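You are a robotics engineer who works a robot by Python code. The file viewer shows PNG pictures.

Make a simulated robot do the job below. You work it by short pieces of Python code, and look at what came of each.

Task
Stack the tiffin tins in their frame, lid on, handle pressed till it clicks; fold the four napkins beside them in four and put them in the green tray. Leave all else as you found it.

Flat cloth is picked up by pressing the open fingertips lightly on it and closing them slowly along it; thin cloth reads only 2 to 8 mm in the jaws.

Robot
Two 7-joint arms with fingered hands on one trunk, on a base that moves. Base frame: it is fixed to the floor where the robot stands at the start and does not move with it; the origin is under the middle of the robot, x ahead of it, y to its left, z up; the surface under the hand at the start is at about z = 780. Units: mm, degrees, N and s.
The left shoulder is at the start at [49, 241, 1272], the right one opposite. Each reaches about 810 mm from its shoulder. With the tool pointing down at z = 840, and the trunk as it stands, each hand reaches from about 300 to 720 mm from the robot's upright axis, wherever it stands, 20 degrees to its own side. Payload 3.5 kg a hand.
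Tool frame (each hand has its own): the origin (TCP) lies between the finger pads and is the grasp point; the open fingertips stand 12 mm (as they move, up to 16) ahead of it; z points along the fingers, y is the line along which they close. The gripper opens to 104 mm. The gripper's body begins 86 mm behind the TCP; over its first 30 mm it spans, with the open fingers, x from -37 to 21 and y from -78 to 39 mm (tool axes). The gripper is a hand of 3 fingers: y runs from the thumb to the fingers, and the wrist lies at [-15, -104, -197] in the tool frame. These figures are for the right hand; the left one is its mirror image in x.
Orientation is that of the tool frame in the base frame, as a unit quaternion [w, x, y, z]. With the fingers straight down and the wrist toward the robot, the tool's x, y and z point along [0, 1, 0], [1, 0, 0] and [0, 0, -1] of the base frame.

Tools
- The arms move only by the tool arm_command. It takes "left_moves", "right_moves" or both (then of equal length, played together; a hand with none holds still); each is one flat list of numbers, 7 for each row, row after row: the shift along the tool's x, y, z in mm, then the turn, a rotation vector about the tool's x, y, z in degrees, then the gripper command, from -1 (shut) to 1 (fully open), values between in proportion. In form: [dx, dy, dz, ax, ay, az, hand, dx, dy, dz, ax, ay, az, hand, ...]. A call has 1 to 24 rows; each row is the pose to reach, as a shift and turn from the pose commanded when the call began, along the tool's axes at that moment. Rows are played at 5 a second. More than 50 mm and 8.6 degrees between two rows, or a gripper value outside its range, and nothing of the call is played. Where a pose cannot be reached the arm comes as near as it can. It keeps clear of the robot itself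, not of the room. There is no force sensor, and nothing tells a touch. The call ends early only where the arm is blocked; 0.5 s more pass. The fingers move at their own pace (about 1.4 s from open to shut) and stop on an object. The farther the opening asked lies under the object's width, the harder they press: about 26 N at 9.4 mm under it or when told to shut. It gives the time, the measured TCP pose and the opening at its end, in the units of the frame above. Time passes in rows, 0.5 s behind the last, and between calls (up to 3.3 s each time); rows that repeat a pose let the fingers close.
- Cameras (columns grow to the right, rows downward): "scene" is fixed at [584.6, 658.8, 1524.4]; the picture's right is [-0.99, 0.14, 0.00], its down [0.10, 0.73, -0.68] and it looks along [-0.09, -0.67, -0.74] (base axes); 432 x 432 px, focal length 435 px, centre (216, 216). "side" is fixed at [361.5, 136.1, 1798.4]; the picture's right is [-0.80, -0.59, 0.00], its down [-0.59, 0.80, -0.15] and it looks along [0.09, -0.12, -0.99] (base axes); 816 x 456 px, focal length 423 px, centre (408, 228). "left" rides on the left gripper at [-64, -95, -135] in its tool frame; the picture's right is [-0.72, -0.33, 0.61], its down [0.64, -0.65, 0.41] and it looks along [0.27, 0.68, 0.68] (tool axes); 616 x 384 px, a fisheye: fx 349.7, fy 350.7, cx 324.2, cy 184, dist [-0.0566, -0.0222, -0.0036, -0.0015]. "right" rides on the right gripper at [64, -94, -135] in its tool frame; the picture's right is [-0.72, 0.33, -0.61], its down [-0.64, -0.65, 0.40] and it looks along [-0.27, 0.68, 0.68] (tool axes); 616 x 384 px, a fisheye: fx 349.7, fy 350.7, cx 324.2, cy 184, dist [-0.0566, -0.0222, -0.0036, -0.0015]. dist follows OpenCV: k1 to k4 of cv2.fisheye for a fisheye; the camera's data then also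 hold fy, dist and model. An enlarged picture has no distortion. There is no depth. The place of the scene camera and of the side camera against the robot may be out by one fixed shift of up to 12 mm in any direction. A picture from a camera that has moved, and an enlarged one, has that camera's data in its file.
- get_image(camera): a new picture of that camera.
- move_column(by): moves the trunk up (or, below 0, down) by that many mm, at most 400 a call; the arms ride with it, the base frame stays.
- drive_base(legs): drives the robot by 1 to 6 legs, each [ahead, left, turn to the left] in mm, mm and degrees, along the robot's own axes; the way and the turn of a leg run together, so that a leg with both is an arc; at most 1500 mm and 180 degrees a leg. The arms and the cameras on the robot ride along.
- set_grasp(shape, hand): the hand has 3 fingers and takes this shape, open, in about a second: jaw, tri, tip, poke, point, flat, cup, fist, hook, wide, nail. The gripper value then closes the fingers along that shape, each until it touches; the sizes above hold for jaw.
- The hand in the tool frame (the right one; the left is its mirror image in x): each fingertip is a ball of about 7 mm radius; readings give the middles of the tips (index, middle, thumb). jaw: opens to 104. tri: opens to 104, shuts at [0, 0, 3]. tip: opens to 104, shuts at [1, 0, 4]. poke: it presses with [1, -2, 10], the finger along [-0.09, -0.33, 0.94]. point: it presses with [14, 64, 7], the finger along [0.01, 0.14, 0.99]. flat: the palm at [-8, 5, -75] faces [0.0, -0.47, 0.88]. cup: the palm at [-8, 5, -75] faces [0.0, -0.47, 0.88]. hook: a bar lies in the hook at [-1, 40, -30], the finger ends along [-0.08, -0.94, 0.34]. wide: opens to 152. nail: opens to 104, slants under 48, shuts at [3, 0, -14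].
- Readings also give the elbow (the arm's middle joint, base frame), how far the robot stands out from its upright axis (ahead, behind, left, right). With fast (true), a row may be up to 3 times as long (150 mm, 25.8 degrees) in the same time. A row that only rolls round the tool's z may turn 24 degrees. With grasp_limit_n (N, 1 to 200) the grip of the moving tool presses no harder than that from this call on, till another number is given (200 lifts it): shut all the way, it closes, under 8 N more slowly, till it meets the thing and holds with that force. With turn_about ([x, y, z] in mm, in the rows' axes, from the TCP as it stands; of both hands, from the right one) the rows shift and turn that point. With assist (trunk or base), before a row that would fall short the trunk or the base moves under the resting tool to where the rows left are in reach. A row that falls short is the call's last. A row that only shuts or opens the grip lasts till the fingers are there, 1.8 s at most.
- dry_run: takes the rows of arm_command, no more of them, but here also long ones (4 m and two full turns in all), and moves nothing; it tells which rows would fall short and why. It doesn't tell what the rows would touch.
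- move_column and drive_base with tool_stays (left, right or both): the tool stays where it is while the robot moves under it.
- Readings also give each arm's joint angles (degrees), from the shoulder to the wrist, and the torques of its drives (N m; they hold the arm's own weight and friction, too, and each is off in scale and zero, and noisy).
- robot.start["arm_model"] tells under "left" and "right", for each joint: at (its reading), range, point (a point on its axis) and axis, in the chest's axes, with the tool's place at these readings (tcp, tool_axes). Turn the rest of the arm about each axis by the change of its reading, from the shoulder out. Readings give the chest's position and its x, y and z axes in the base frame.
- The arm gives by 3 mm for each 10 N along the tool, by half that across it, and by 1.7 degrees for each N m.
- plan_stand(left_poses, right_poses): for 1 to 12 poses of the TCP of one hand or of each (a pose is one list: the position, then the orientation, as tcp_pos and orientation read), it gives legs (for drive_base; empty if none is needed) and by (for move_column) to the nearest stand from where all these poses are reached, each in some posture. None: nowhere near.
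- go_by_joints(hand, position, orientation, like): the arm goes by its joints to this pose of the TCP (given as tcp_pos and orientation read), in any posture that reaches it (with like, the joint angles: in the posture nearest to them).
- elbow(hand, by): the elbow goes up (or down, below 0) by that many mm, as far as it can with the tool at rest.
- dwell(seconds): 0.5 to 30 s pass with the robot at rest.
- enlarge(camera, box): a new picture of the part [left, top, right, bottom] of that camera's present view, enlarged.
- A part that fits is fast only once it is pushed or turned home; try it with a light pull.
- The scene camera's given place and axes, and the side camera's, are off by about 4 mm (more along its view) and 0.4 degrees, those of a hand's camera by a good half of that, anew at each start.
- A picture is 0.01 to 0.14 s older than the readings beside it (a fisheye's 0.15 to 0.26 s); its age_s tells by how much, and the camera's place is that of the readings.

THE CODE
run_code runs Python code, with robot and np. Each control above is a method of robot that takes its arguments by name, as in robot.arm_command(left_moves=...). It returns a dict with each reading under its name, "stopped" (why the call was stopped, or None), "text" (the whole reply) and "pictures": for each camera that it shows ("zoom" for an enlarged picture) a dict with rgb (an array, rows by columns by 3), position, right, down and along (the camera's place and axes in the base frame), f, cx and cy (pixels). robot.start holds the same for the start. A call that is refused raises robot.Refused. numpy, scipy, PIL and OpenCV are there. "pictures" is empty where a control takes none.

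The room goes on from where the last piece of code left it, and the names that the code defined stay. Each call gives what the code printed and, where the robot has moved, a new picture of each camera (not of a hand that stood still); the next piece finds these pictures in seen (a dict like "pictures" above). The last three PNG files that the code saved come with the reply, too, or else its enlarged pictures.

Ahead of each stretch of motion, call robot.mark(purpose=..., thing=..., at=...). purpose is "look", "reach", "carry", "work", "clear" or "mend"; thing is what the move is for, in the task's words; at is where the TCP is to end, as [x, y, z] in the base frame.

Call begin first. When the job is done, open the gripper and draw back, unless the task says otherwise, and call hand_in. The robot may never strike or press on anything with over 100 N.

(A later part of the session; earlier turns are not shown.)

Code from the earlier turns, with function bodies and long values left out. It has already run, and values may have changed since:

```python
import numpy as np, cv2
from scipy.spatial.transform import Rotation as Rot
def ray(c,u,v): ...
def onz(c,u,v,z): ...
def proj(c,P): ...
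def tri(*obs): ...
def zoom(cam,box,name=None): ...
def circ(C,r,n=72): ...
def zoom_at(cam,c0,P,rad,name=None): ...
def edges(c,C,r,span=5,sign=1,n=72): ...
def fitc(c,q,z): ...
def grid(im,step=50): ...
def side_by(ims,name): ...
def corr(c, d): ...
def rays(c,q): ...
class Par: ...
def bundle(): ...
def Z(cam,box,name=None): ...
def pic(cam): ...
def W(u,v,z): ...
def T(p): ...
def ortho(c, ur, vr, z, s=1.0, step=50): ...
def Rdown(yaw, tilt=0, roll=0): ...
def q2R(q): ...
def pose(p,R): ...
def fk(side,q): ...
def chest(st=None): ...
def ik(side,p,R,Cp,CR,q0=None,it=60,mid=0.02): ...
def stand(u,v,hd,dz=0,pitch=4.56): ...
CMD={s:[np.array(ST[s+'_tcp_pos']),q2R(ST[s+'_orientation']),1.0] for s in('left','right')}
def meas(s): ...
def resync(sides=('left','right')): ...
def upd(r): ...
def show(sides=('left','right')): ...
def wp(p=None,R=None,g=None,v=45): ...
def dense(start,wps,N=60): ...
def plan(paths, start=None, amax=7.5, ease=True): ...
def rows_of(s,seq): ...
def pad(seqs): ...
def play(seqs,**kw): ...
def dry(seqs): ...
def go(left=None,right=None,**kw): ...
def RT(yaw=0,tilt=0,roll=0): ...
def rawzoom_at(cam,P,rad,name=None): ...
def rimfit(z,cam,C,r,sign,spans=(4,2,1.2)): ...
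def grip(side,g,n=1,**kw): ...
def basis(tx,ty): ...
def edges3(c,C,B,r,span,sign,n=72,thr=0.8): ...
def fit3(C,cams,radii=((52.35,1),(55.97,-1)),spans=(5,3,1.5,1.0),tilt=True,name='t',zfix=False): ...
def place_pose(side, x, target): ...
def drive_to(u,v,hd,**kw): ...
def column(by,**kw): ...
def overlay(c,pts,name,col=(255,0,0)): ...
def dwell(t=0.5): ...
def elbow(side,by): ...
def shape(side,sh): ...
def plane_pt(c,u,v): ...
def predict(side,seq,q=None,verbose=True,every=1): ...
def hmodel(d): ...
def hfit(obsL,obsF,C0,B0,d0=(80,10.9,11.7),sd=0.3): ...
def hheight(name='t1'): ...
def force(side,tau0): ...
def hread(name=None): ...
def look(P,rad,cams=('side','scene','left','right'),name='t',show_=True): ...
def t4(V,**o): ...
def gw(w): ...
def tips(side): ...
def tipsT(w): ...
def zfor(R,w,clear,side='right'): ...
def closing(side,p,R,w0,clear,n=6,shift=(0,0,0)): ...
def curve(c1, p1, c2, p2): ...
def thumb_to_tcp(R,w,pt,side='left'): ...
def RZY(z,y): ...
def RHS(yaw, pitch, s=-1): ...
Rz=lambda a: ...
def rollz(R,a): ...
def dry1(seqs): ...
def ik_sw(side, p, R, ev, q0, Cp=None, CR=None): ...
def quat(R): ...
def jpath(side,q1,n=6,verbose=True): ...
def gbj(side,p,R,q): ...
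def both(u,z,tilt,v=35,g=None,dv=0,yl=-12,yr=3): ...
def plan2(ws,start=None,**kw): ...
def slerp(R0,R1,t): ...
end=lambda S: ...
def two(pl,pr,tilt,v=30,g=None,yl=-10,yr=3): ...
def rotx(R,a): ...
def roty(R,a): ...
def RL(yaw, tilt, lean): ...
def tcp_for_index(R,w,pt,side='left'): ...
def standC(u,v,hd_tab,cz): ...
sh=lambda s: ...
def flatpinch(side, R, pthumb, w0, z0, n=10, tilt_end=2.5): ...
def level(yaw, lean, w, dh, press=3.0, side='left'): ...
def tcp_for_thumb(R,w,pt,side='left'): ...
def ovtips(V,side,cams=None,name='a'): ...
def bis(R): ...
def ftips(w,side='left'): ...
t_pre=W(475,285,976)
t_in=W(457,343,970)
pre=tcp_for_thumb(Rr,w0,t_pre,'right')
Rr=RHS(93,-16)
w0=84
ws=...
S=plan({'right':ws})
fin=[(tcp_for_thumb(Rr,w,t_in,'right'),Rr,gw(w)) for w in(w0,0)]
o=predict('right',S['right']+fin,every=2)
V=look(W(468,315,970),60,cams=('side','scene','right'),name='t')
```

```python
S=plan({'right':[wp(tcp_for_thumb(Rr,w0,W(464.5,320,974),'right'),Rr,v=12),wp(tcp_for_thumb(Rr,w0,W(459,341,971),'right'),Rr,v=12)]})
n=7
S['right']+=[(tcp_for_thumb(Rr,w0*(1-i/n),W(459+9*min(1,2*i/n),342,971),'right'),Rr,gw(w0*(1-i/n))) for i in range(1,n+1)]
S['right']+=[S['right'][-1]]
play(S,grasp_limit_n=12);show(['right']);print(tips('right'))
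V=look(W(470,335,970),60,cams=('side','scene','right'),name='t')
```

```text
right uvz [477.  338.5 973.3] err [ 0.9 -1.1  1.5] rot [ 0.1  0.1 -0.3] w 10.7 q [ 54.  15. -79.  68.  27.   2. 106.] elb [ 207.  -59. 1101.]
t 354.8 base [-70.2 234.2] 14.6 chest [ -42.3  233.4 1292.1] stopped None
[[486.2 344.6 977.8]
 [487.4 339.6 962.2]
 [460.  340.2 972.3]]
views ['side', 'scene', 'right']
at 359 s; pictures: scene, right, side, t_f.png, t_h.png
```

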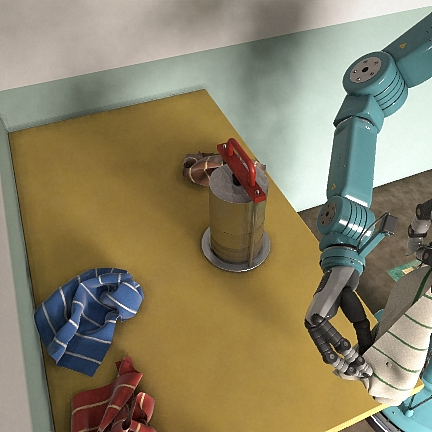

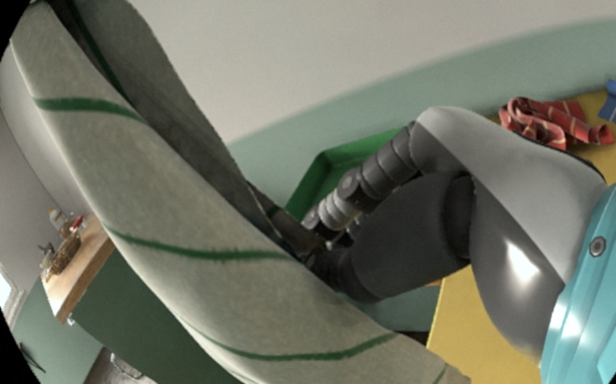

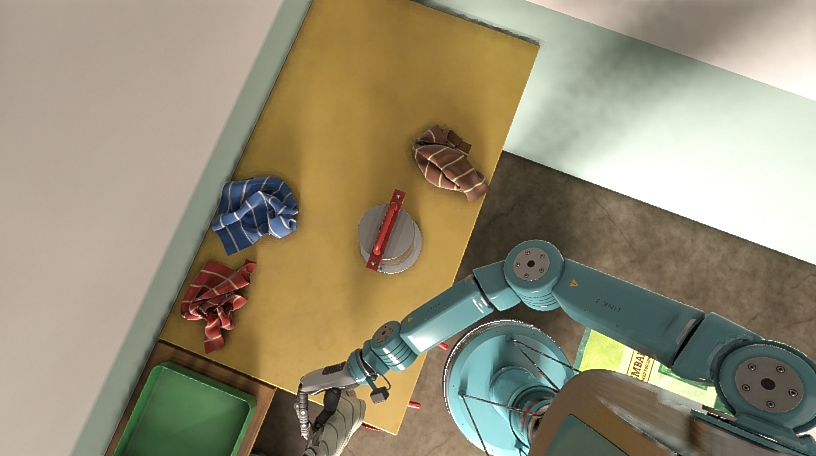

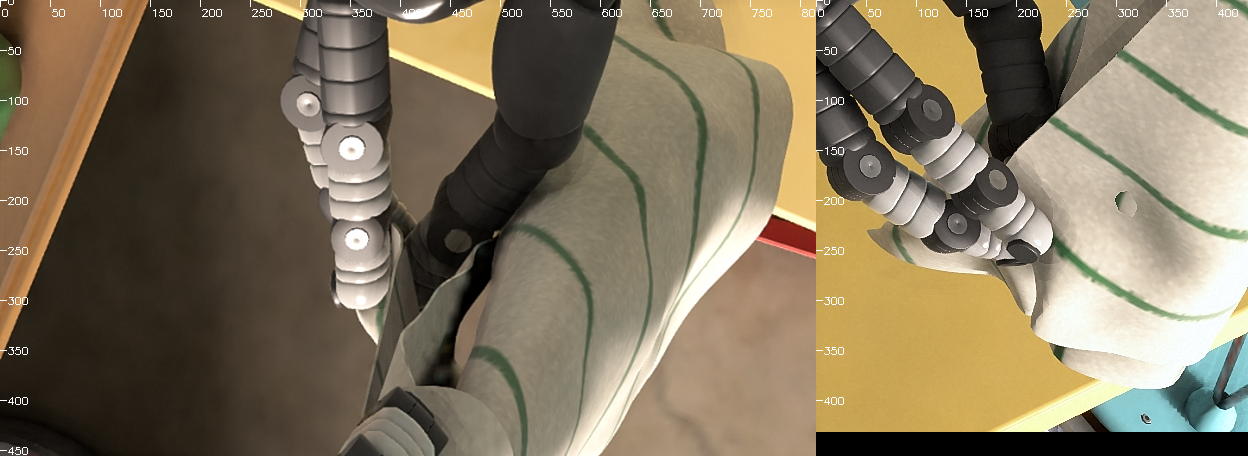

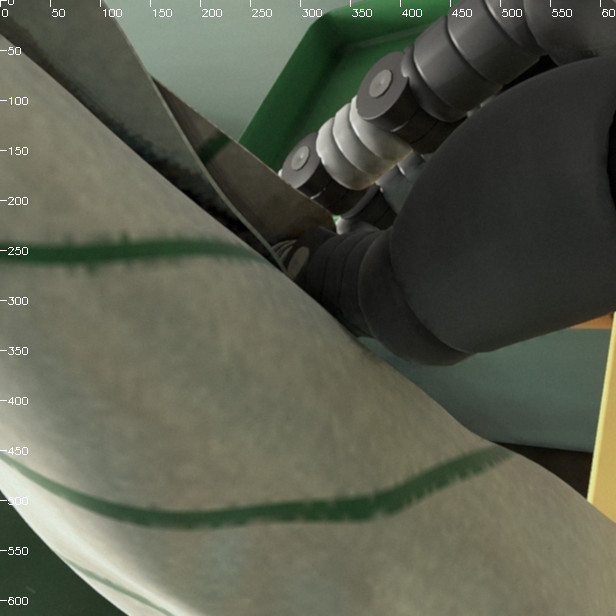

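```python
def dense_seq(side,ws,start=None,step=7.0,v=35):
    # slerp between waypoints (handles long spins)
    p,R,g=start or CMD[side];out=[]
    for (p1,R1) in ws:
        a=np.degrees(Rot.from_matrix(R1@R.T).magnitude());n=int(np.ceil(max(a/step,np.linalg.norm(p1-p)/v,1)))
        out+=[(p+(p1-p)*i/n,slerp(R,R1,i/n),g) for i in range(1,n+1)];p,R=p1,R1
    return out
ws=[(W(430,320,1150),RL(-150,5,0)),(W(430,330,1130),RL(-200,-20,0)),(W(435,340,1110),RL(-250,-20,0)),(W(440,345,1090),RL(-300,-5,0)),(W(440,345,1075),RL(-335,15,0)),(W(440,345,1075),RL(-360,35,0))]
seq=dense_seq('left',ws);o=predict('left',seq,every=3)
ii=np.linspace(0,len(seq)-1,20).round().astype(int)
print(robot.dry_run(left_moves=rows_of('left',[seq[i] for i in ii]))['text'][:600],ii)
```

```text
l 0 [ 434.  307. 1165.] e 0.0 mg 17 elb [ 276.  523. 1325.] wr [ 546.  454. 1292.] frame 335 [ 103.   14. -121.   38.    1.   98.   74.]
l 3 [ 432.  315. 1156.] e 0.0 mg 6 elb [ 279.  469. 1333.] wr [ 551.  404. 1323.] frame 338 [ 105.    4. -129.   27.   -5.  109.   63.]
l 6 [ 430.  321. 1148.] e 0.0 mg 7 elb [ 274.  453. 1357.] wr [ 536.  356. 1341.] frame 340 [ 110.    0. -133.   34.  -15.  108.   51.]
l 9 [ 430.  325. 1140.] e 0.0 mg 15 elb [ 266.  462. 1388.] wr [ 508.  327. 1350.] frame 340 [ 116.    2. -132.   49.  -25.  100.   37.]
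l 12 [ 430.  329. 1132.] e 0.0 mg 15 elb [ 254.  476. 1418.] wr [ 468.  309. 1352.] frame 341 [ 122.    5. -132.   65.  -35.   89.   27.]
l 15 [ 431.  332. 1125.] e 0.0 mg 16 elb [ 251.  484. 1425.] wr [ 449.  303. 1346.] frame 341 [ 124.    6. -131.   72.  -43.   86.   14.]
l 18 [ 433.  336. 1118.] e 0.0 mg 17 elb [ 251.  490. 1424.] wr [ 440.  303. 1339.] frame 342 [ 124.    8. -130.   75.  -50.   85.   -2.]
l 21 [ 435.  340. 1110.] e 0.0 mg 18 elb [ 250.  499. 1423.] wr [ 431.  306. 1331.] frame 343 [ 123.    9. -129.   79.  -57.   83.  -17.]
l 24 [ 437.  342. 1102.] e 0.0 mg 17 elb [ 250.  488. 1425.] wr [ 417.  289. 1319.] frame 343 [ 124.    7. -130.   82.  -65.   82.  -29.]
l 27 [ 439.  344. 1095.] e 0.0 mg 16 elb [ 249.  482. 1429.] wr [ 398.  280. 1305.] frame 342 [ 125.    6. -131.   87.  -74.   80.  -41.]
l 30 [ 440.  345. 1088.] e 0.0 mg 15 elb [ 247.  482. 1433.] wr [ 368.  276. 1288.] frame 341 [ 126.    6. -132.   95.  -86.   76.  -47.]
l 33 [ 440.  345. 1080.] e 0.0 mg 15 elb [ 248.  491. 1430.] wr [ 322.  282. 1260.] frame 339 [ 125.    8. -132.  106. -106.   76.  -45.]
l 36 [ 440.  345. 1075.] e 0.0 mg 15 elb [ 254.  515. 1411.] wr [ 281.  305. 1227.] frame 339 [ 121.   12. -132.  117. -130.   80.  -44.]
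l 39 [ 440.  345. 1075.] e 0.0 mg 6 elb [ 258.  548. 1382.] wr [ 248.  345. 1190.] frame 339 [ 116.   18. -136.  126. -158.   86.  -44.]
l 40 [ 440.  345. 1075.] e 0.0 mg 0 elb [ 256.  521. 1406.] wr [ 241.  360. 1177.] frame 339 [ 121.   12. -146.  128. -164.   84.  -34.]
left hand would fall short: row 15 (row 15: joint 3, 6 at its end (1 is at the shoulder); short by 5.0 mm and 295.0 degrees; another posture of the arm reaches the last pose; with assist the robot looks for a place from which the rows are in reach)
left fingertips at the last pose, as now bent (base frame): [[337.0, 440.0, 1074.0], [334.0, 460.0, 1073.0], [328.0, 449.0, 1069.0]] [ 0  2  4  6  8 11 13 15 17 19 21 23 25 27 29 32 34 36 38 40]
at 364 s; pictures: scene, side
```

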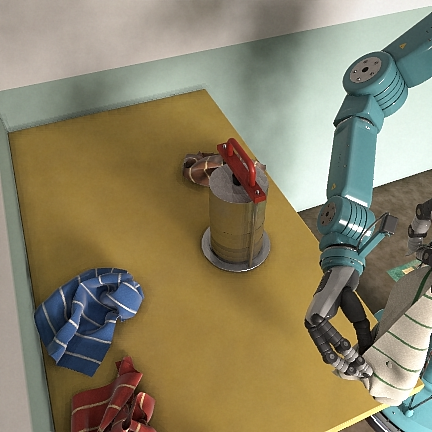

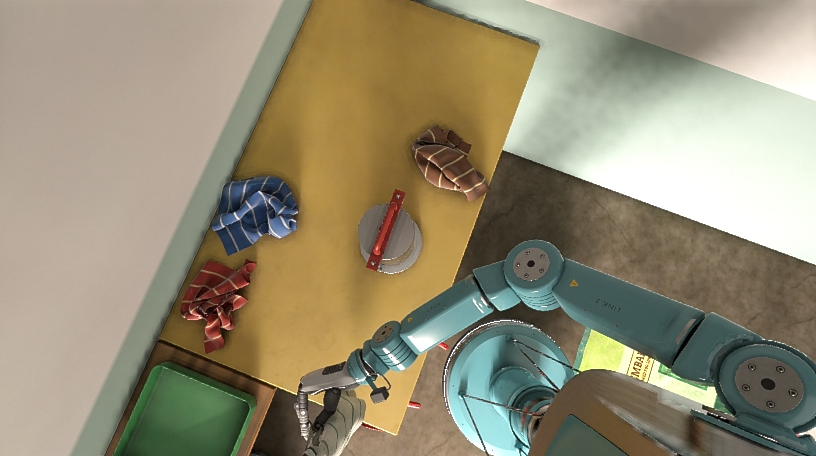

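```python
def rows_unwrap(side,seq):
    r=np.array(rows_of(side,seq)).reshape(-1,7);prev=np.zeros(3)
    for i in range(len(r)):
        v=r[i,3:6];a=np.linalg.norm(v)
        if a>1e-6:
            c=[v/a*(a+360*k) for k in(-2,-1,0,1)];v=min(c,key=lambda x:np.linalg.norm(x-prev))
        r[i,3:6]=v;prev=v
    return [float(x) for x in r.ravel()]
for yaw,tilt in((-330,5),(-345,15),(-360,25)):
    Rf=RL(yaw,tilt,0)
    ws=[(W(430,320,1150),RL(-150,5,0)),(W(430,330,1130),RL(-200,-20,0)),(W(435,340,1110),RL(-250,-20,0)),(W(440,345,1090),RL(-300,-5,0)),(W(440,345,1065),Rf),(W(300,345,1020),Rf),(W(450,345,880),Rf),(W(305,345,800),Rf)]
    seq=dense_seq('left',ws);o=predict('left',seq,verbose=False);print(yaw,tilt)
    for (p,R,g),(q,e,mg,pts,d) in list(zip(seq,o))[-18::3]+[(seq[-1],o[-1])]: print('  ',T(p).round(),round(e,1),round(mg),T(pts[3]).round(),q.round())
    ii=np.linspace(0,len(seq)-1,24).round().astype(int)
    print(robot.dry_run(left_moves=rows_unwrap('left',[seq[i] for i in ii]))['text'].split('\n')[0][:300],[T(seq[i][0]).round().tolist() for i in ii[-9:]])
```

```text
-330 5
   [ 440.  345. 1070.] 0.0 15 [ 250.  501. 1425.] [ 124.    9. -132.  104. -103.   72.  -50.]
   [ 384.  345. 1047.] 0.0 15 [ 251.  506. 1420.] [ 123.   11. -132.  119. -112.   76.  -40.]
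   [ 300.  345. 1020.] 0.0 11 [ 259.  481. 1406.] [ 120.    6. -131.  133. -115.   83.  -21.]
   [375. 345. 950.] 0.0 15 [ 279.  507. 1323.] [ 104.   11. -132.  113. -128.   82.  -34.]
   [450. 345. 880.] 0.0 15 [ 279.  496. 1256.] [  91.    9. -132.   88. -133.   71.  -46.]
   [363. 345. 832.] 0.0 15 [ 269.  504. 1208.] [  82.   10. -132.   99. -144.   82.  -35.]
   [305. 345. 800.] 0.0 14 [ 254.  503. 1168.] [  74.   10. -133.  102. -150.   89.  -29.]
every row is in reach [[440.0, 345.0, 1070.0], [412.0, 345.0, 1056.0], [356.0, 345.0, 1038.0], [300.0, 345.0, 1020.0], [350.0, 345.0, 973.0], [400.0, 345.0, 927.0], [421.0, 345.0, 864.0], [363.0, 345.0, 832.0], [305.0, 345.0, 800.0]]
-345 15
   [ 440.  345. 1068.] 0.0 15 [ 251.  523. 1414.] [ 122.   14. -132.  115. -124.   74.  -48.]
   [ 384.  345. 1047.] 0.0 15 [ 258.  529. 1396.] [ 118.   15. -132.  128. -134.   83.  -41.]
   [ 300.  345. 1020.] 0.0 4 [ 273.  496. 1363.] [ 111.    9. -132.  140. -136.   98.  -26.]
   [375. 345. 950.] 0.0 14 [ 277.  530. 1291.] [  98.   15. -133.  120. -150.   90.  -40.]
   [450. 345. 880.] 0.0 10 [ 276.  514. 1244.] [  89.   12. -135.   96. -154.   74.  -45.]
   [363. 345. 832.] 0.0 3 [ 268.  500. 1202.] [  81.    9. -140.  103. -161.   86.  -33.]
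   [305. 345. 800.] 0.0 1 [ 256.  483. 1167.] [  74.    5. -145.  104. -163.   93.  -26.]
every row is in reach [[440.0, 345.0, 1071.0], [440.0, 345.0, 1065.0], [384.0, 345.0, 1047.0], [328.0, 345.0, 1029.0], [350.0, 345.0, 973.0], [400.0, 345.0, 927.0], [450.0, 345.0, 880.0], [363.0, 345.0, 832.0], [305.0, 345.0, 800.0]]
-360 25
   [ 440.  345. 1068.] 0.0 14 [ 253.  564. 1385.] [ 117.   22. -133.  124. -149.   77.  -50.]
   [ 384.  345. 1047.] 0.0 3 [ 258.  564. 1366.] [ 113.   22. -136.  135. -161.   87.  -45.]
   [ 300.  345. 1020.] 6.5 0 [ 271.  451. 1369.] [ 113.   -1. -147.  144. -154.  101.  -18.]
   [375. 345. 950.] 9.7 0 [ 280.  499. 1312.] [ 103.    8. -147.  124. -164.   89.  -32.]
   [450. 345. 880.] 20.2 0 [ 280.  490. 1262.] [  93.    6. -147.   98. -164.   73.  -37.]
   [363. 345. 832.] 33.7 0 [ 271.  472. 1210.] [  83.    3. -147.  103. -164.   88.  -34.]
   [305. 345. 800.] 43.1 0 [ 256.  459. 1168.] [  75.    1. -147.  103. -164.   96.  -32.]
left hand would fall short: row 21, 22, 23, 24 (row 21: joint 3, 5 at its end (1 is at the shoulder); short by 80.0 mm and 0.0 degrees; another posture of the arm reaches the last pose; with assist the robot looks for a place from which the rows are in reach) [[440.0, 345.0, 1072.0], [440.0, 345.0, 1068.0], [384.0, 345.0, 1047.0], [328.0, 345.0, 1029.0], [325.0, 345.0, 997.0], [400.0, 345.0, 927.0], [450.0, 345.0, 880.0], [363.0, 345.0, 832.0], [305.0, 345.0, 800.0]]
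at 372 s; pictures: scene, side
```

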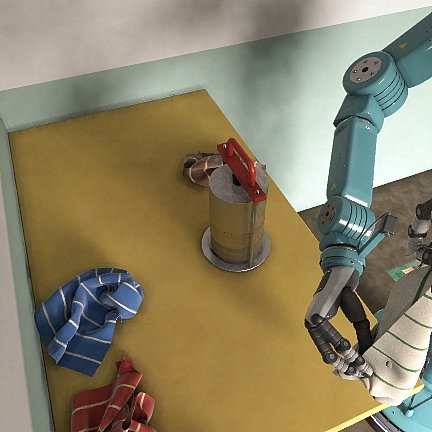

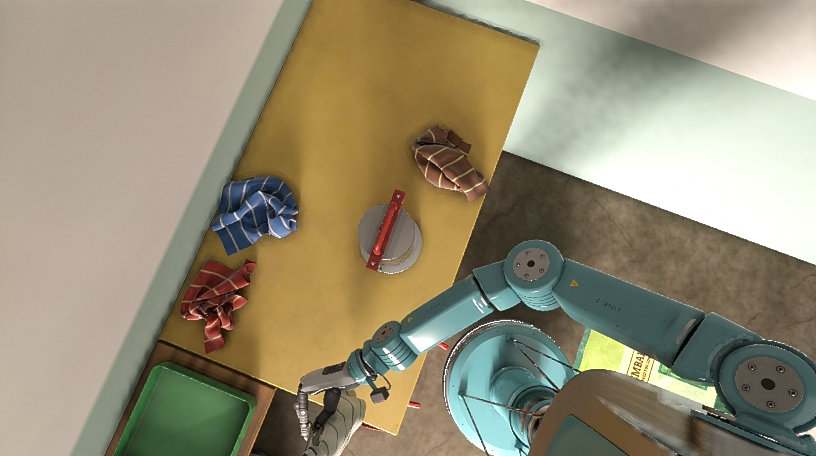

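```python
def sync(wl,wr,step=7.0,v=35):
    out={'left':[],'right':[]};cur={s:CMD[s] for s in out}
    for a,b in zip(wl,wr):
        n=1
        for s,(p1,R1) in(('left',a),('right',b)):
            p,R,g=cur[s];n=max(n,int(np.ceil(max(np.degrees(Rot.from_matrix(R1@R.T).magnitude())/step,np.linalg.norm(p1-p)/v))))
        for s,(p1,R1) in(('left',a),('right',b)):
            p,R,g=cur[s];out[s]+=[(p+(p1-p)*i/n,slerp(R,R1,i/n),g) for i in range(1,n+1)];cur[s]=(p1,R1,g)
    return out
def dry2(S):
    n=len(next(iter(S.values())));ii=np.unique(np.linspace(0,n-1,min(n,24)).round().astype(int))
    t=robot.dry_run(**{s+'_moves':rows_unwrap(s,[v[i] for i in ii]) for s,v in S.items()})['text'].split('\n')[0];print(n,t[:250]);return 'every row' in t
Rf=RL(-335,10,0);Rre=RT(8,42);Rr0=CMD['right'][1]
wl=[(W(428,318,1155),RL(-148,8,0)),(W(425,328,1138),RL(-198,-18,0)),(W(425,335,1118),RL(-248,-20,0)),(W(428,340,1098),RL(-295,-6,0)),(W(430,343,1080),Rf)]
wr=[(W(482,305,978),slerp(Rr0,Rre,0.2)),(W(475,250,985),slerp(Rr0,Rre,0.48)),(W(458,200,1008),slerp(Rr0,Rre,0.72)),(W(442,165,1042),slerp(Rr0,Rre,0.9)),(W(430,146,1080),Rre)]
S=sync(wl,wr,step=7.8)
print([round(np.linalg.norm(a[0]-b[0])) for a,b in zip(S['left'],S['right'])])
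o=predict('right',S['right'],every=5)
robot.mark(purpose='work',thing='white napkin: spread it',at=[float(x) for x in wl[-1][0]])
if dry2(S) and min(x[4] for x in o)>88:
    play(S);dwell(1.5);show()
V=look(W(430,245,960),210,name='t')
```

```text
[199, 195, 191, 188, 186, 183, 181, 180, 179, 178, 178, 178, 179, 177, 175, 174, 174, 175, 176, 177, 177, 176, 177, 178, 180, 182, 184, 185, 186, 188, 191, 194, 197]
r 0 [477. 333. 973.] e 0.0 mg 39 elb [ 203.  -65. 1098.] wr [ 379.  137. 1019.] frame 148 [ 52.  16. -77.  71.  25.  -1. 104.]
r 5 [481. 298. 979.] e 0.0 mg 44 elb [ 185.  -91. 1088.] wr [ 359.  125. 1051.] frame 157 [ 48.  21. -69.  84.  13. -18.  99.]
r 10 [477. 264. 983.] e 0.0 mg 48 elb [ 171. -111. 1083.] wr [ 333.  116. 1071.] frame 173 [ 45.  25. -66.  94.   2. -31.  96.]
r 15 [468. 229. 995.] e 0.0 mg 40 elb [ 161. -131. 1085.] wr [ 303.  110. 1090.] frame 182 [ 44.  29. -66. 104.  -7. -44.  93.]
r 20 [ 456.  195. 1013.] e 0.0 mg 31 elb [ 155. -147. 1090.] wr [ 273.  106. 1107.] frame 173 [ 43.  32. -68. 113. -14. -56.  87.]
r 25 [ 444.  170. 1037.] e 0.0 mg 24 elb [ 153. -158. 1097.] wr [ 249.  104. 1124.] frame 161 [ 44.  35. -69. 120. -19. -66.  82.]
r 30 [ 434.  152. 1067.] e 0.0 mg 17 elb [ 157. -164. 1105.] wr [ 231.  102. 1147.] frame 155 [ 46.  36. -70. 127. -20. -74.  76.]
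r 32 [ 430.  146. 1080.] e 0.0 mg 15 elb [ 159. -166. 1109.] wr [ 225.  102. 1157.] frame 156 [ 47.  36. -70. 129. -21. -77.  73.]
33 every row is in reach
left uvz [ 428.9  343.2 1082.2] err [-1.1  0.2  2.2] rot [0.2 0.3 0.4] w 0.0 q [ 121.   15. -126.  113. -117.   80.  -52.] elb [ 252.  527. 1412.]
right uvz [ 430.4  145.  1080.8] err [ 0.4 -1.   0.8] rot [ 0.1  0.1 -0.1] w 0.0 q [ 47.  37. -70. 129. -20. -77.  74.] elb [ 160. -167. 1110.]
t 383.5 base [-70.2 234.2] 14.6 chest [ -42.3  233.4 1292.1] stopped None
views ['side', 'scene', 'left', 'right']
at 385 s; pictures: scene, right, left, side, t_f.png, t_h.png
```

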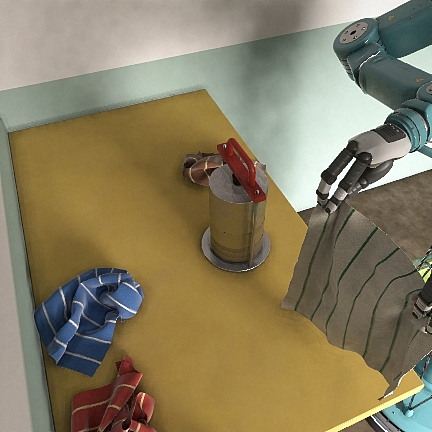

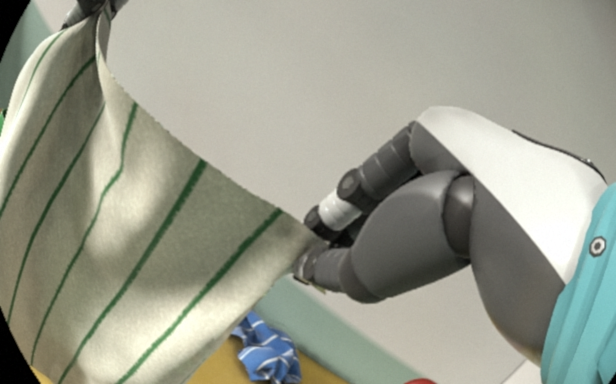

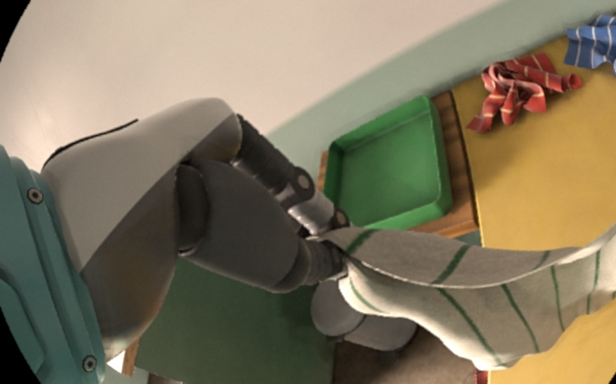

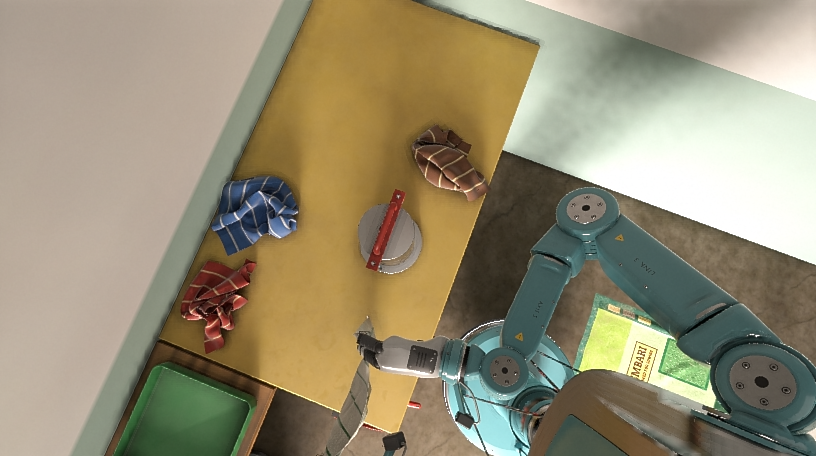

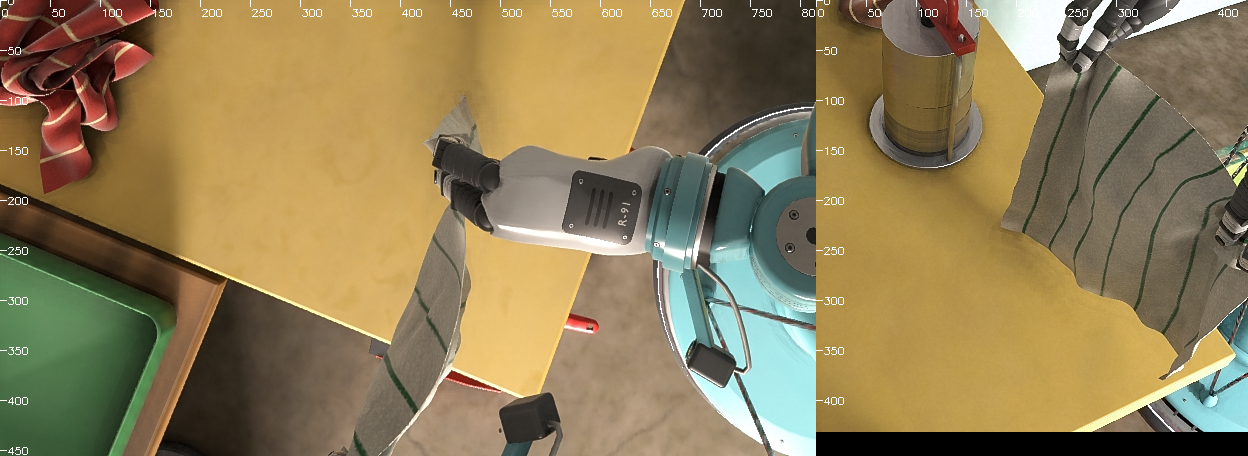

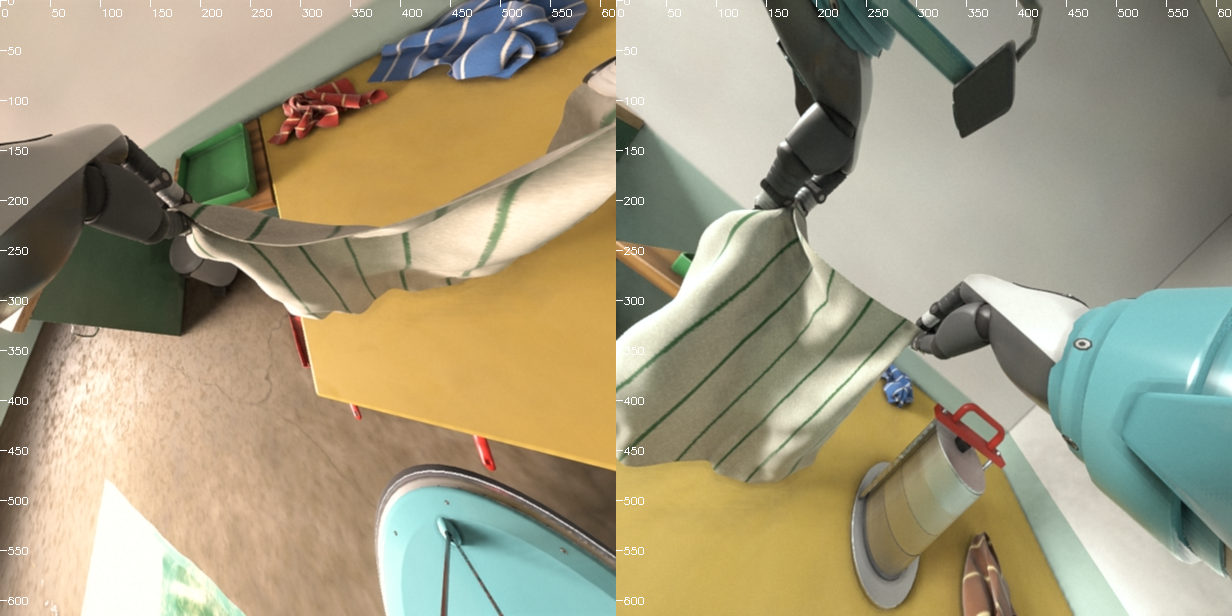

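```python
print('BR',t4(V,side=(463,94),scene=(186,227)))
V2=look(W(430,245,1065),125,name='t')
```

```text
BR (array([460.5, 127.4, 790. ]), array([0.8, 0.8]))
views ['side', 'scene', 'left', 'right']
at 385 s; pictures: t_f.png, t_h.png
```

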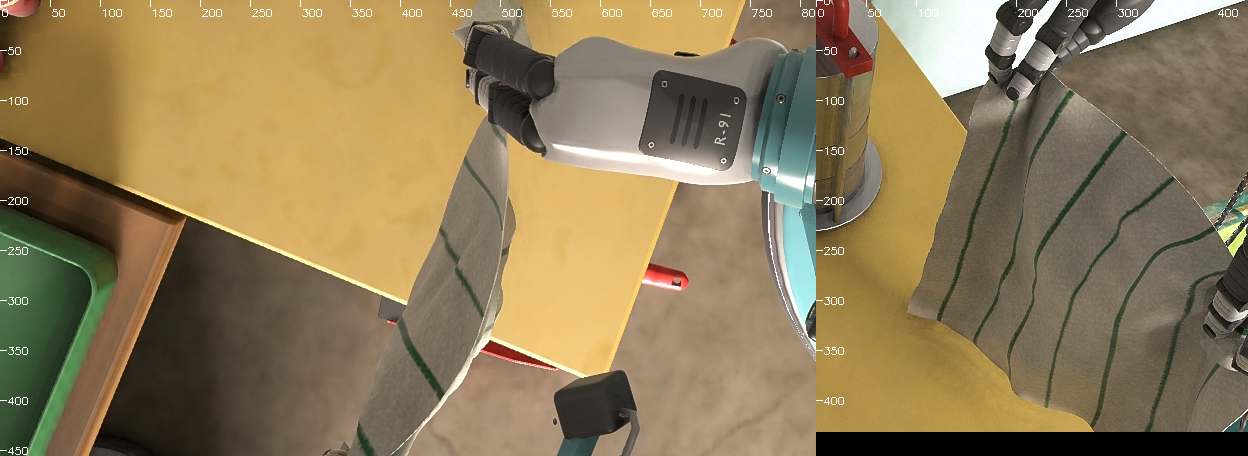

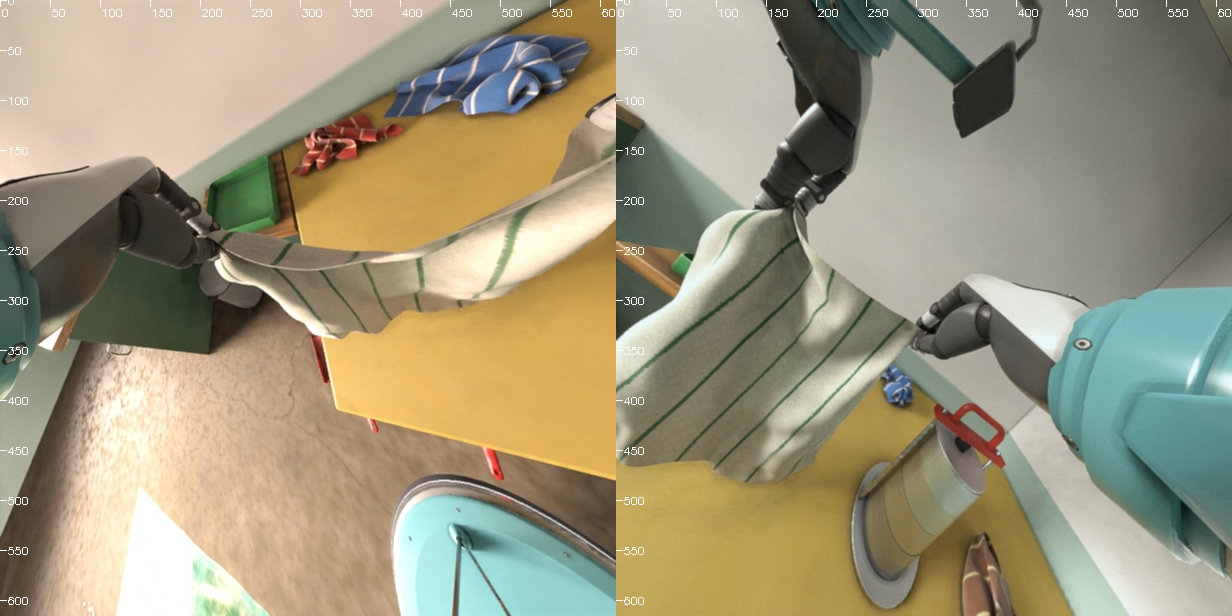

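```python
P=[t4(V2,right=a,scene=b) for a,b in(((293,319),(255,92)),((255,298),(308,133)),((218,270),(357,180)))]
print(P,[np.linalg.norm(P[i][0]-P[i+1][0]) for i in range(2)])
print(t4(V2,left=(358,252),side=(443,398)),t4(V2,left=(287,242),scene=(412,270)),t4(V2,left=(459,237),side=(483,315)))
print(tips('left'),tips('right'))
V3=look(W(430,140,1075),45,cams=('side','scene','right'),name='t');V4=look(W(430,345,1070),50,cams=('left','right'),name='u')
```

```text
[(array([ 411.3,  171.6, 1090.2]), array([1.7, 1.7])), (array([ 398.4,  211.1, 1084.9]), array([0.6, 0.6])), (array([ 393.1,  249.8, 1083.3]), array([0.1, 0.1]))] [np.float64(41.84605056843676), np.float64(39.0781049754708)]
(array([ 386.5,  252.9, 1140.7]), array([17.5, 17.5])) (array([ 408.6,  293.7, 1076. ]), array([16.2, 16.2])) (array([ 385.2,  226.7, 1135.1]), array([10.1, 10.1]))
[[ 430.   335.1 1079.5]
 [ 427.3  355.3 1077.2]
 [ 422.8  344.5 1078.6]] [[ 432.5  153.7 1079.1]
 [ 434.   133.9 1078.2]
 [ 426.5  143.5 1073. ]]
views ['side', 'scene', 'right']
views ['left', 'right']
at 385 s; pictures: t_f.png, t_h.png, u_h.png
```

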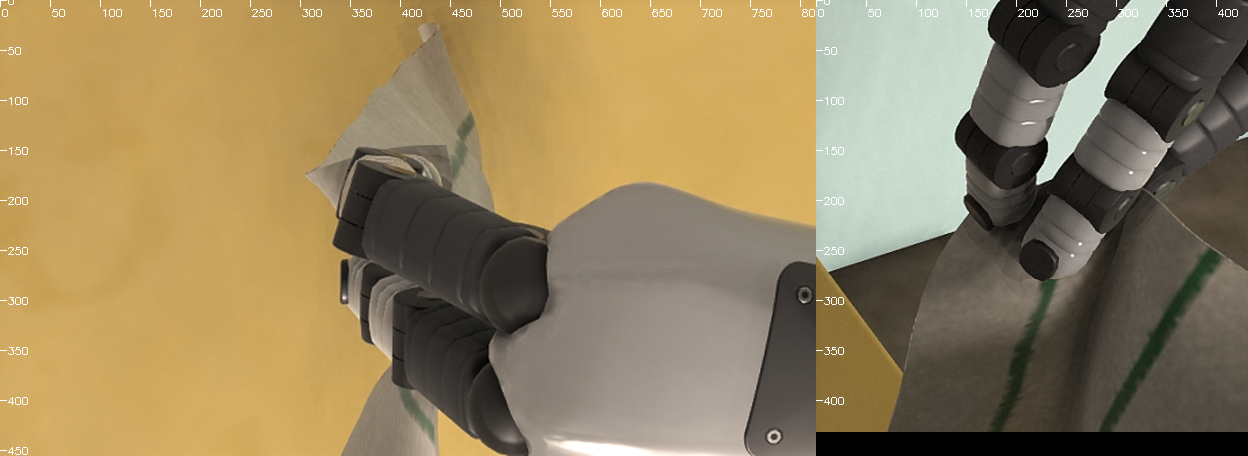

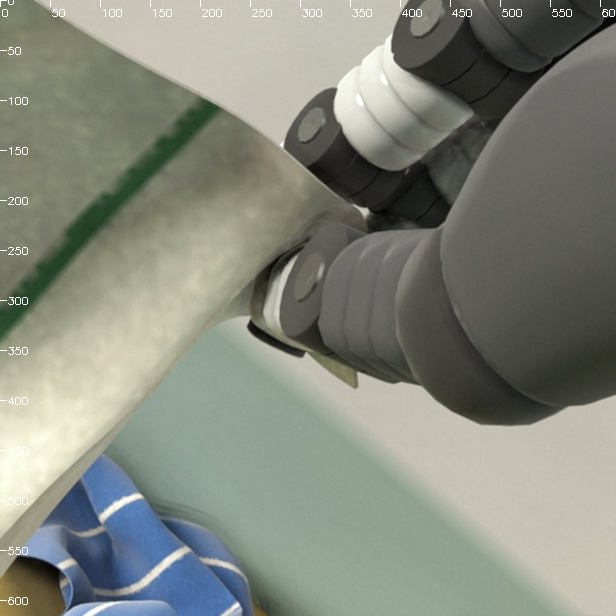

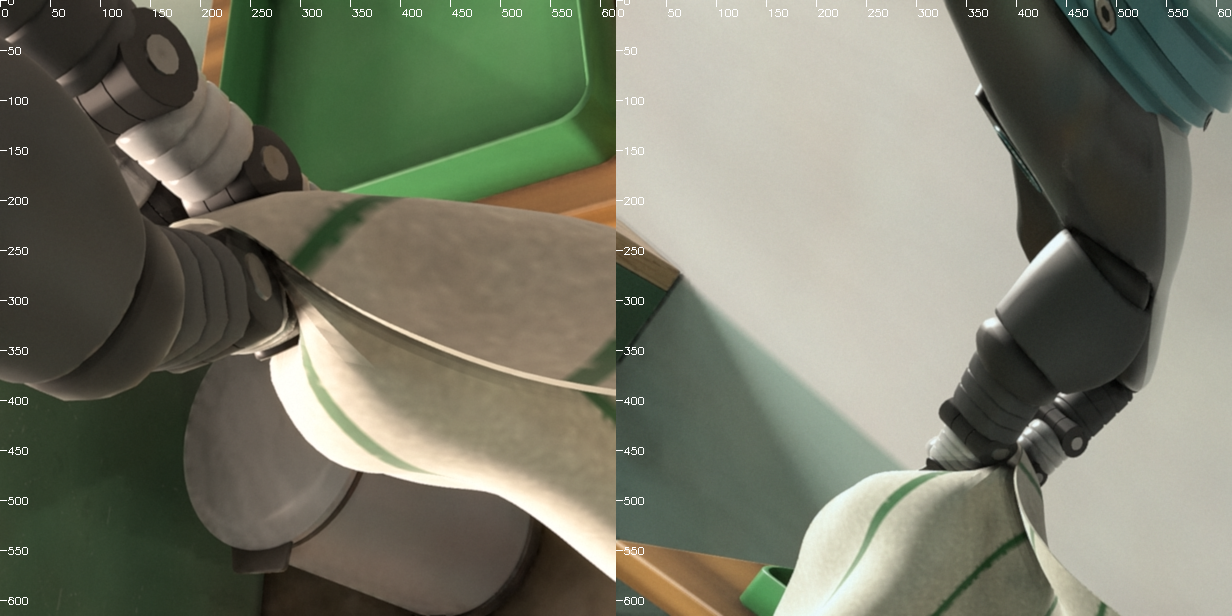

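```python
for nm,p in zip(('6','5','4'),P): print(nm,proj(V2['left'],W(*p[0])[None]).round(),proj(V2['side'],W(*p[0])[None]).round())
edgeR=[(218,270),(205,252),(192,233),(183,218),(177,207)]
curve(V2['left'],[(358,252),(287,242),(262,262),(225,237)],V2['right'],edgeR)
curve(V2['left'],[(270,262),(300,268),(365,262)],V2['side'],[(483,315),(470,360),(443,398),(400,445),(380,460)])
print('BL',[T(onz(V['scene'],344,379,z)) for z in(790,800)])
```

```text
6 [[614. 159.]] [[507. 140.]]
5 [[451. 235.]] [[502. 231.]]
4 [[345. 264.]] [[482. 317.]]
(358, 252) [ 395.8  246.4 1083.6] 4.4
(287, 242) [ 412.5  276.9 1082.7] 0.1
(262, 262) [ 397.6  290.5 1092.9] 0.1
(225, 237) [ 423.9  321.4 1092. ] 0.1
(270, 262) [ 396.5  285.1 1093.5] 0.1
(300, 268) [ 391.9  269.8 1089.6] 0.0
(365, 262) [ 391.3  243.4 1092.7] 3.1
BL [array([396.8, 343.6, 790. ]), array([401.5, 345.4, 800. ])]
at 385 s; pictures: none, as the robot has not moved
```

```python
VL,VR=329,114
def pr(u,z,tl=10,tr=42,yl=-335,yr=8): return (W(u,VL,z),RL(yl,tl,0)),(W(u,VR,z),RT(yr,tr))
def sync2(L,**k): return sync([a for a,b in L],[b for a,b in L],**k)
for u0 in(300,280):
    S=sync2([pr(u0,1082,8,50),pr(u0,1040,8,50),pr(400,990),pr(470,885),pr(380,865),pr(295,800)])
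    for s in S:
        o=predict(s,S[s],verbose=False);print(u0,s,'mg',min(x[2] for x in o).round(),'e',max(x[1] for x in o).round(1),'tiffin',min(x[4] for x in o).round())
    dry2(S)
```

```text
300 left mg 8.0 e 0.0 tiffin 299.0
300 right mg 0.0 e 19.4 tiffin 98.0
21 right hand would fall short: row 3, 4, 5 (row 3: joint 4 at its end (1 is at the shoulder); short by 13.0 mm and 1.0 degrees; another posture of the arm reaches the last pose; with assist the robot looks for a place from which the rows are in reach)
280 left mg 5.0 e 0.0 tiffin 299.0
280 right mg 0.0 e 26.0 tiffin 98.0
22 right hand would fall short: row 3, 4, 5, 6, 7 (row 3: joint 4 at its end (1 is at the shoulder); short by 5.0 mm and 0.0 degrees; another posture of the arm reaches the last pose; with assist the robot looks for a place from which the rows are in re
at 385 s; pictures: scene, side
```

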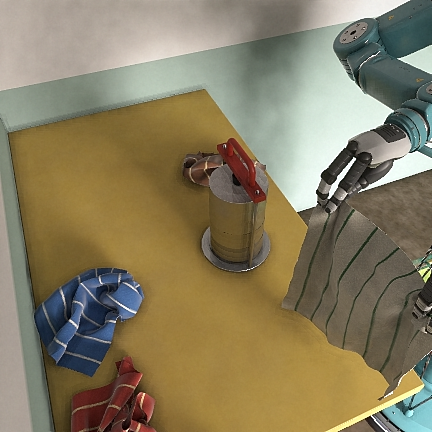

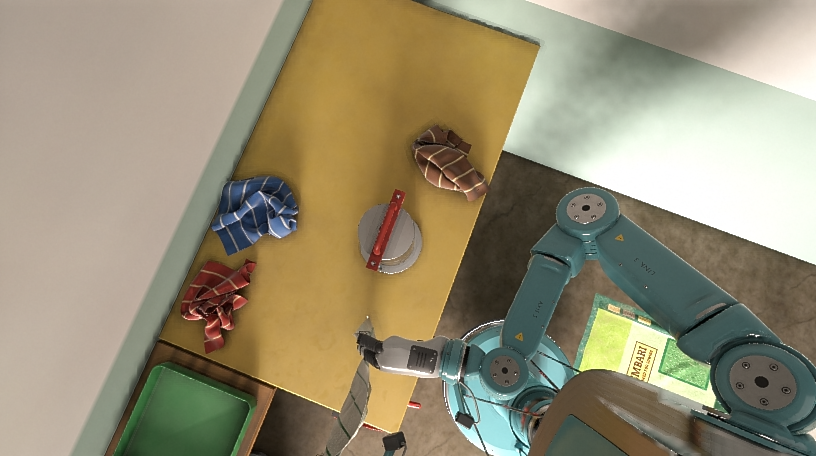

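```python
robot.mark(purpose='work',thing='white napkin: first fold',at=[float(x) for x in W(295,VL,800)])
column(80,tool_stays='both');show()
for u0,tr in((282,50),(282,40),(290,40),(290,30)):
    S=sync2([pr(u0,1082,8,tr),pr(u0,1040,8,tr),pr(400,990),pr(470,885),pr(380,865),pr(295,800)])
    for s in S:
        o=predict(s,S[s],verbose=False);print(u0,tr,s,'mg',min(x[2] for x in o).round(),'e',max(x[1] for x in o).round(1),'tiffin',min(x[4] for x in o).round())
    dry2(S)
```

```text
left uvz [ 428.9  343.2 1081.3] err [0. 0. 0.] rot [0. 0. 0.] w 0.0 q [ 108.   11. -132.  106. -126.   76.  -46.] elb [ 260.  508. 1438.]
right uvz [ 430.3  145.3 1080.2] err [0. 0. 0.] rot [0. 0. 0.] w 0.0 q [ 40.  36. -75. 116. -32. -67.  84.] elb [ 129. -162. 1170.]
t 386.8 base [-70.2 234.2] 14.6 chest [ -55.1  233.4 1371.8] stopped None
282 50 left mg 6.0 e 0.0 tiffin 299.0
282 50 right mg 9.0 e 0.0 tiffin 98.0
22 every row is in reach
282 40 left mg 6.0 e 0.0 tiffin 299.0
282 40 right mg 3.0 e 0.0 tiffin 98.0
22 every row is in reach
290 40 left mg 6.0 e 0.0 tiffin 299.0
290 40 right mg 4.0 e 0.0 tiffin 98.0
22 every row is in reach
290 30 left mg 6.0 e 0.0 tiffin 299.0
290 30 right mg 0.0 e 0.0 tiffin 98.0
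22 every row is in reach
at 387 s; pictures: scene, side
```

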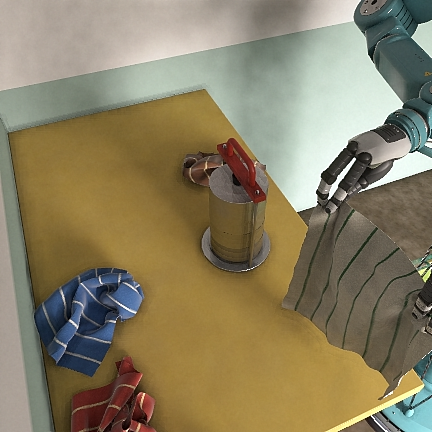

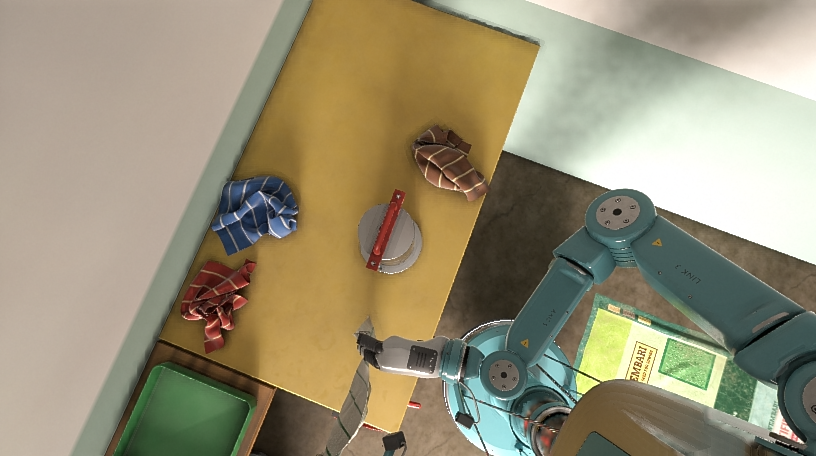

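```python
S=plan({'left':[wp(W(350,335,1090),RL(-335,9,0),v=30),wp(W(280,VL,1088),RL(-335,8,0),v=25)],'right':[wp(W(350,124,1090),RT(8,48),v=30),wp(W(278,VR,1088),RT(8,52),v=25)]})
if dry2(S):
    play(S);dwell(1.5);show()
V=look(W(285,230,880),190,name='t')
```

```text
7 every row is in reach
left uvz [ 280.4  329.3 1088.4] err [0.4 0.3 0.4] rot [ 0.1 -0.3 -0.1] w 0.0 q [ 102.   10. -123.  133. -126.  101.  -27.] elb [ 266.  501. 1412.]
right uvz [ 278.4  113.8 1088.8] err [ 0.4 -0.2  0.8] rot [0.2 0.3 0.2] w 0.0 q [ 21.  47. -87. 136. -67. -79.  91.] elb [  37. -209. 1159.]
t 390.7 base [-70.2 234.2] 14.6 chest [ -55.2  233.4 1372.6] stopped None
views ['side', 'scene', 'left', 'right']
at 396 s; pictures: scene, right, left, side, t_f.png, t_h.png
```

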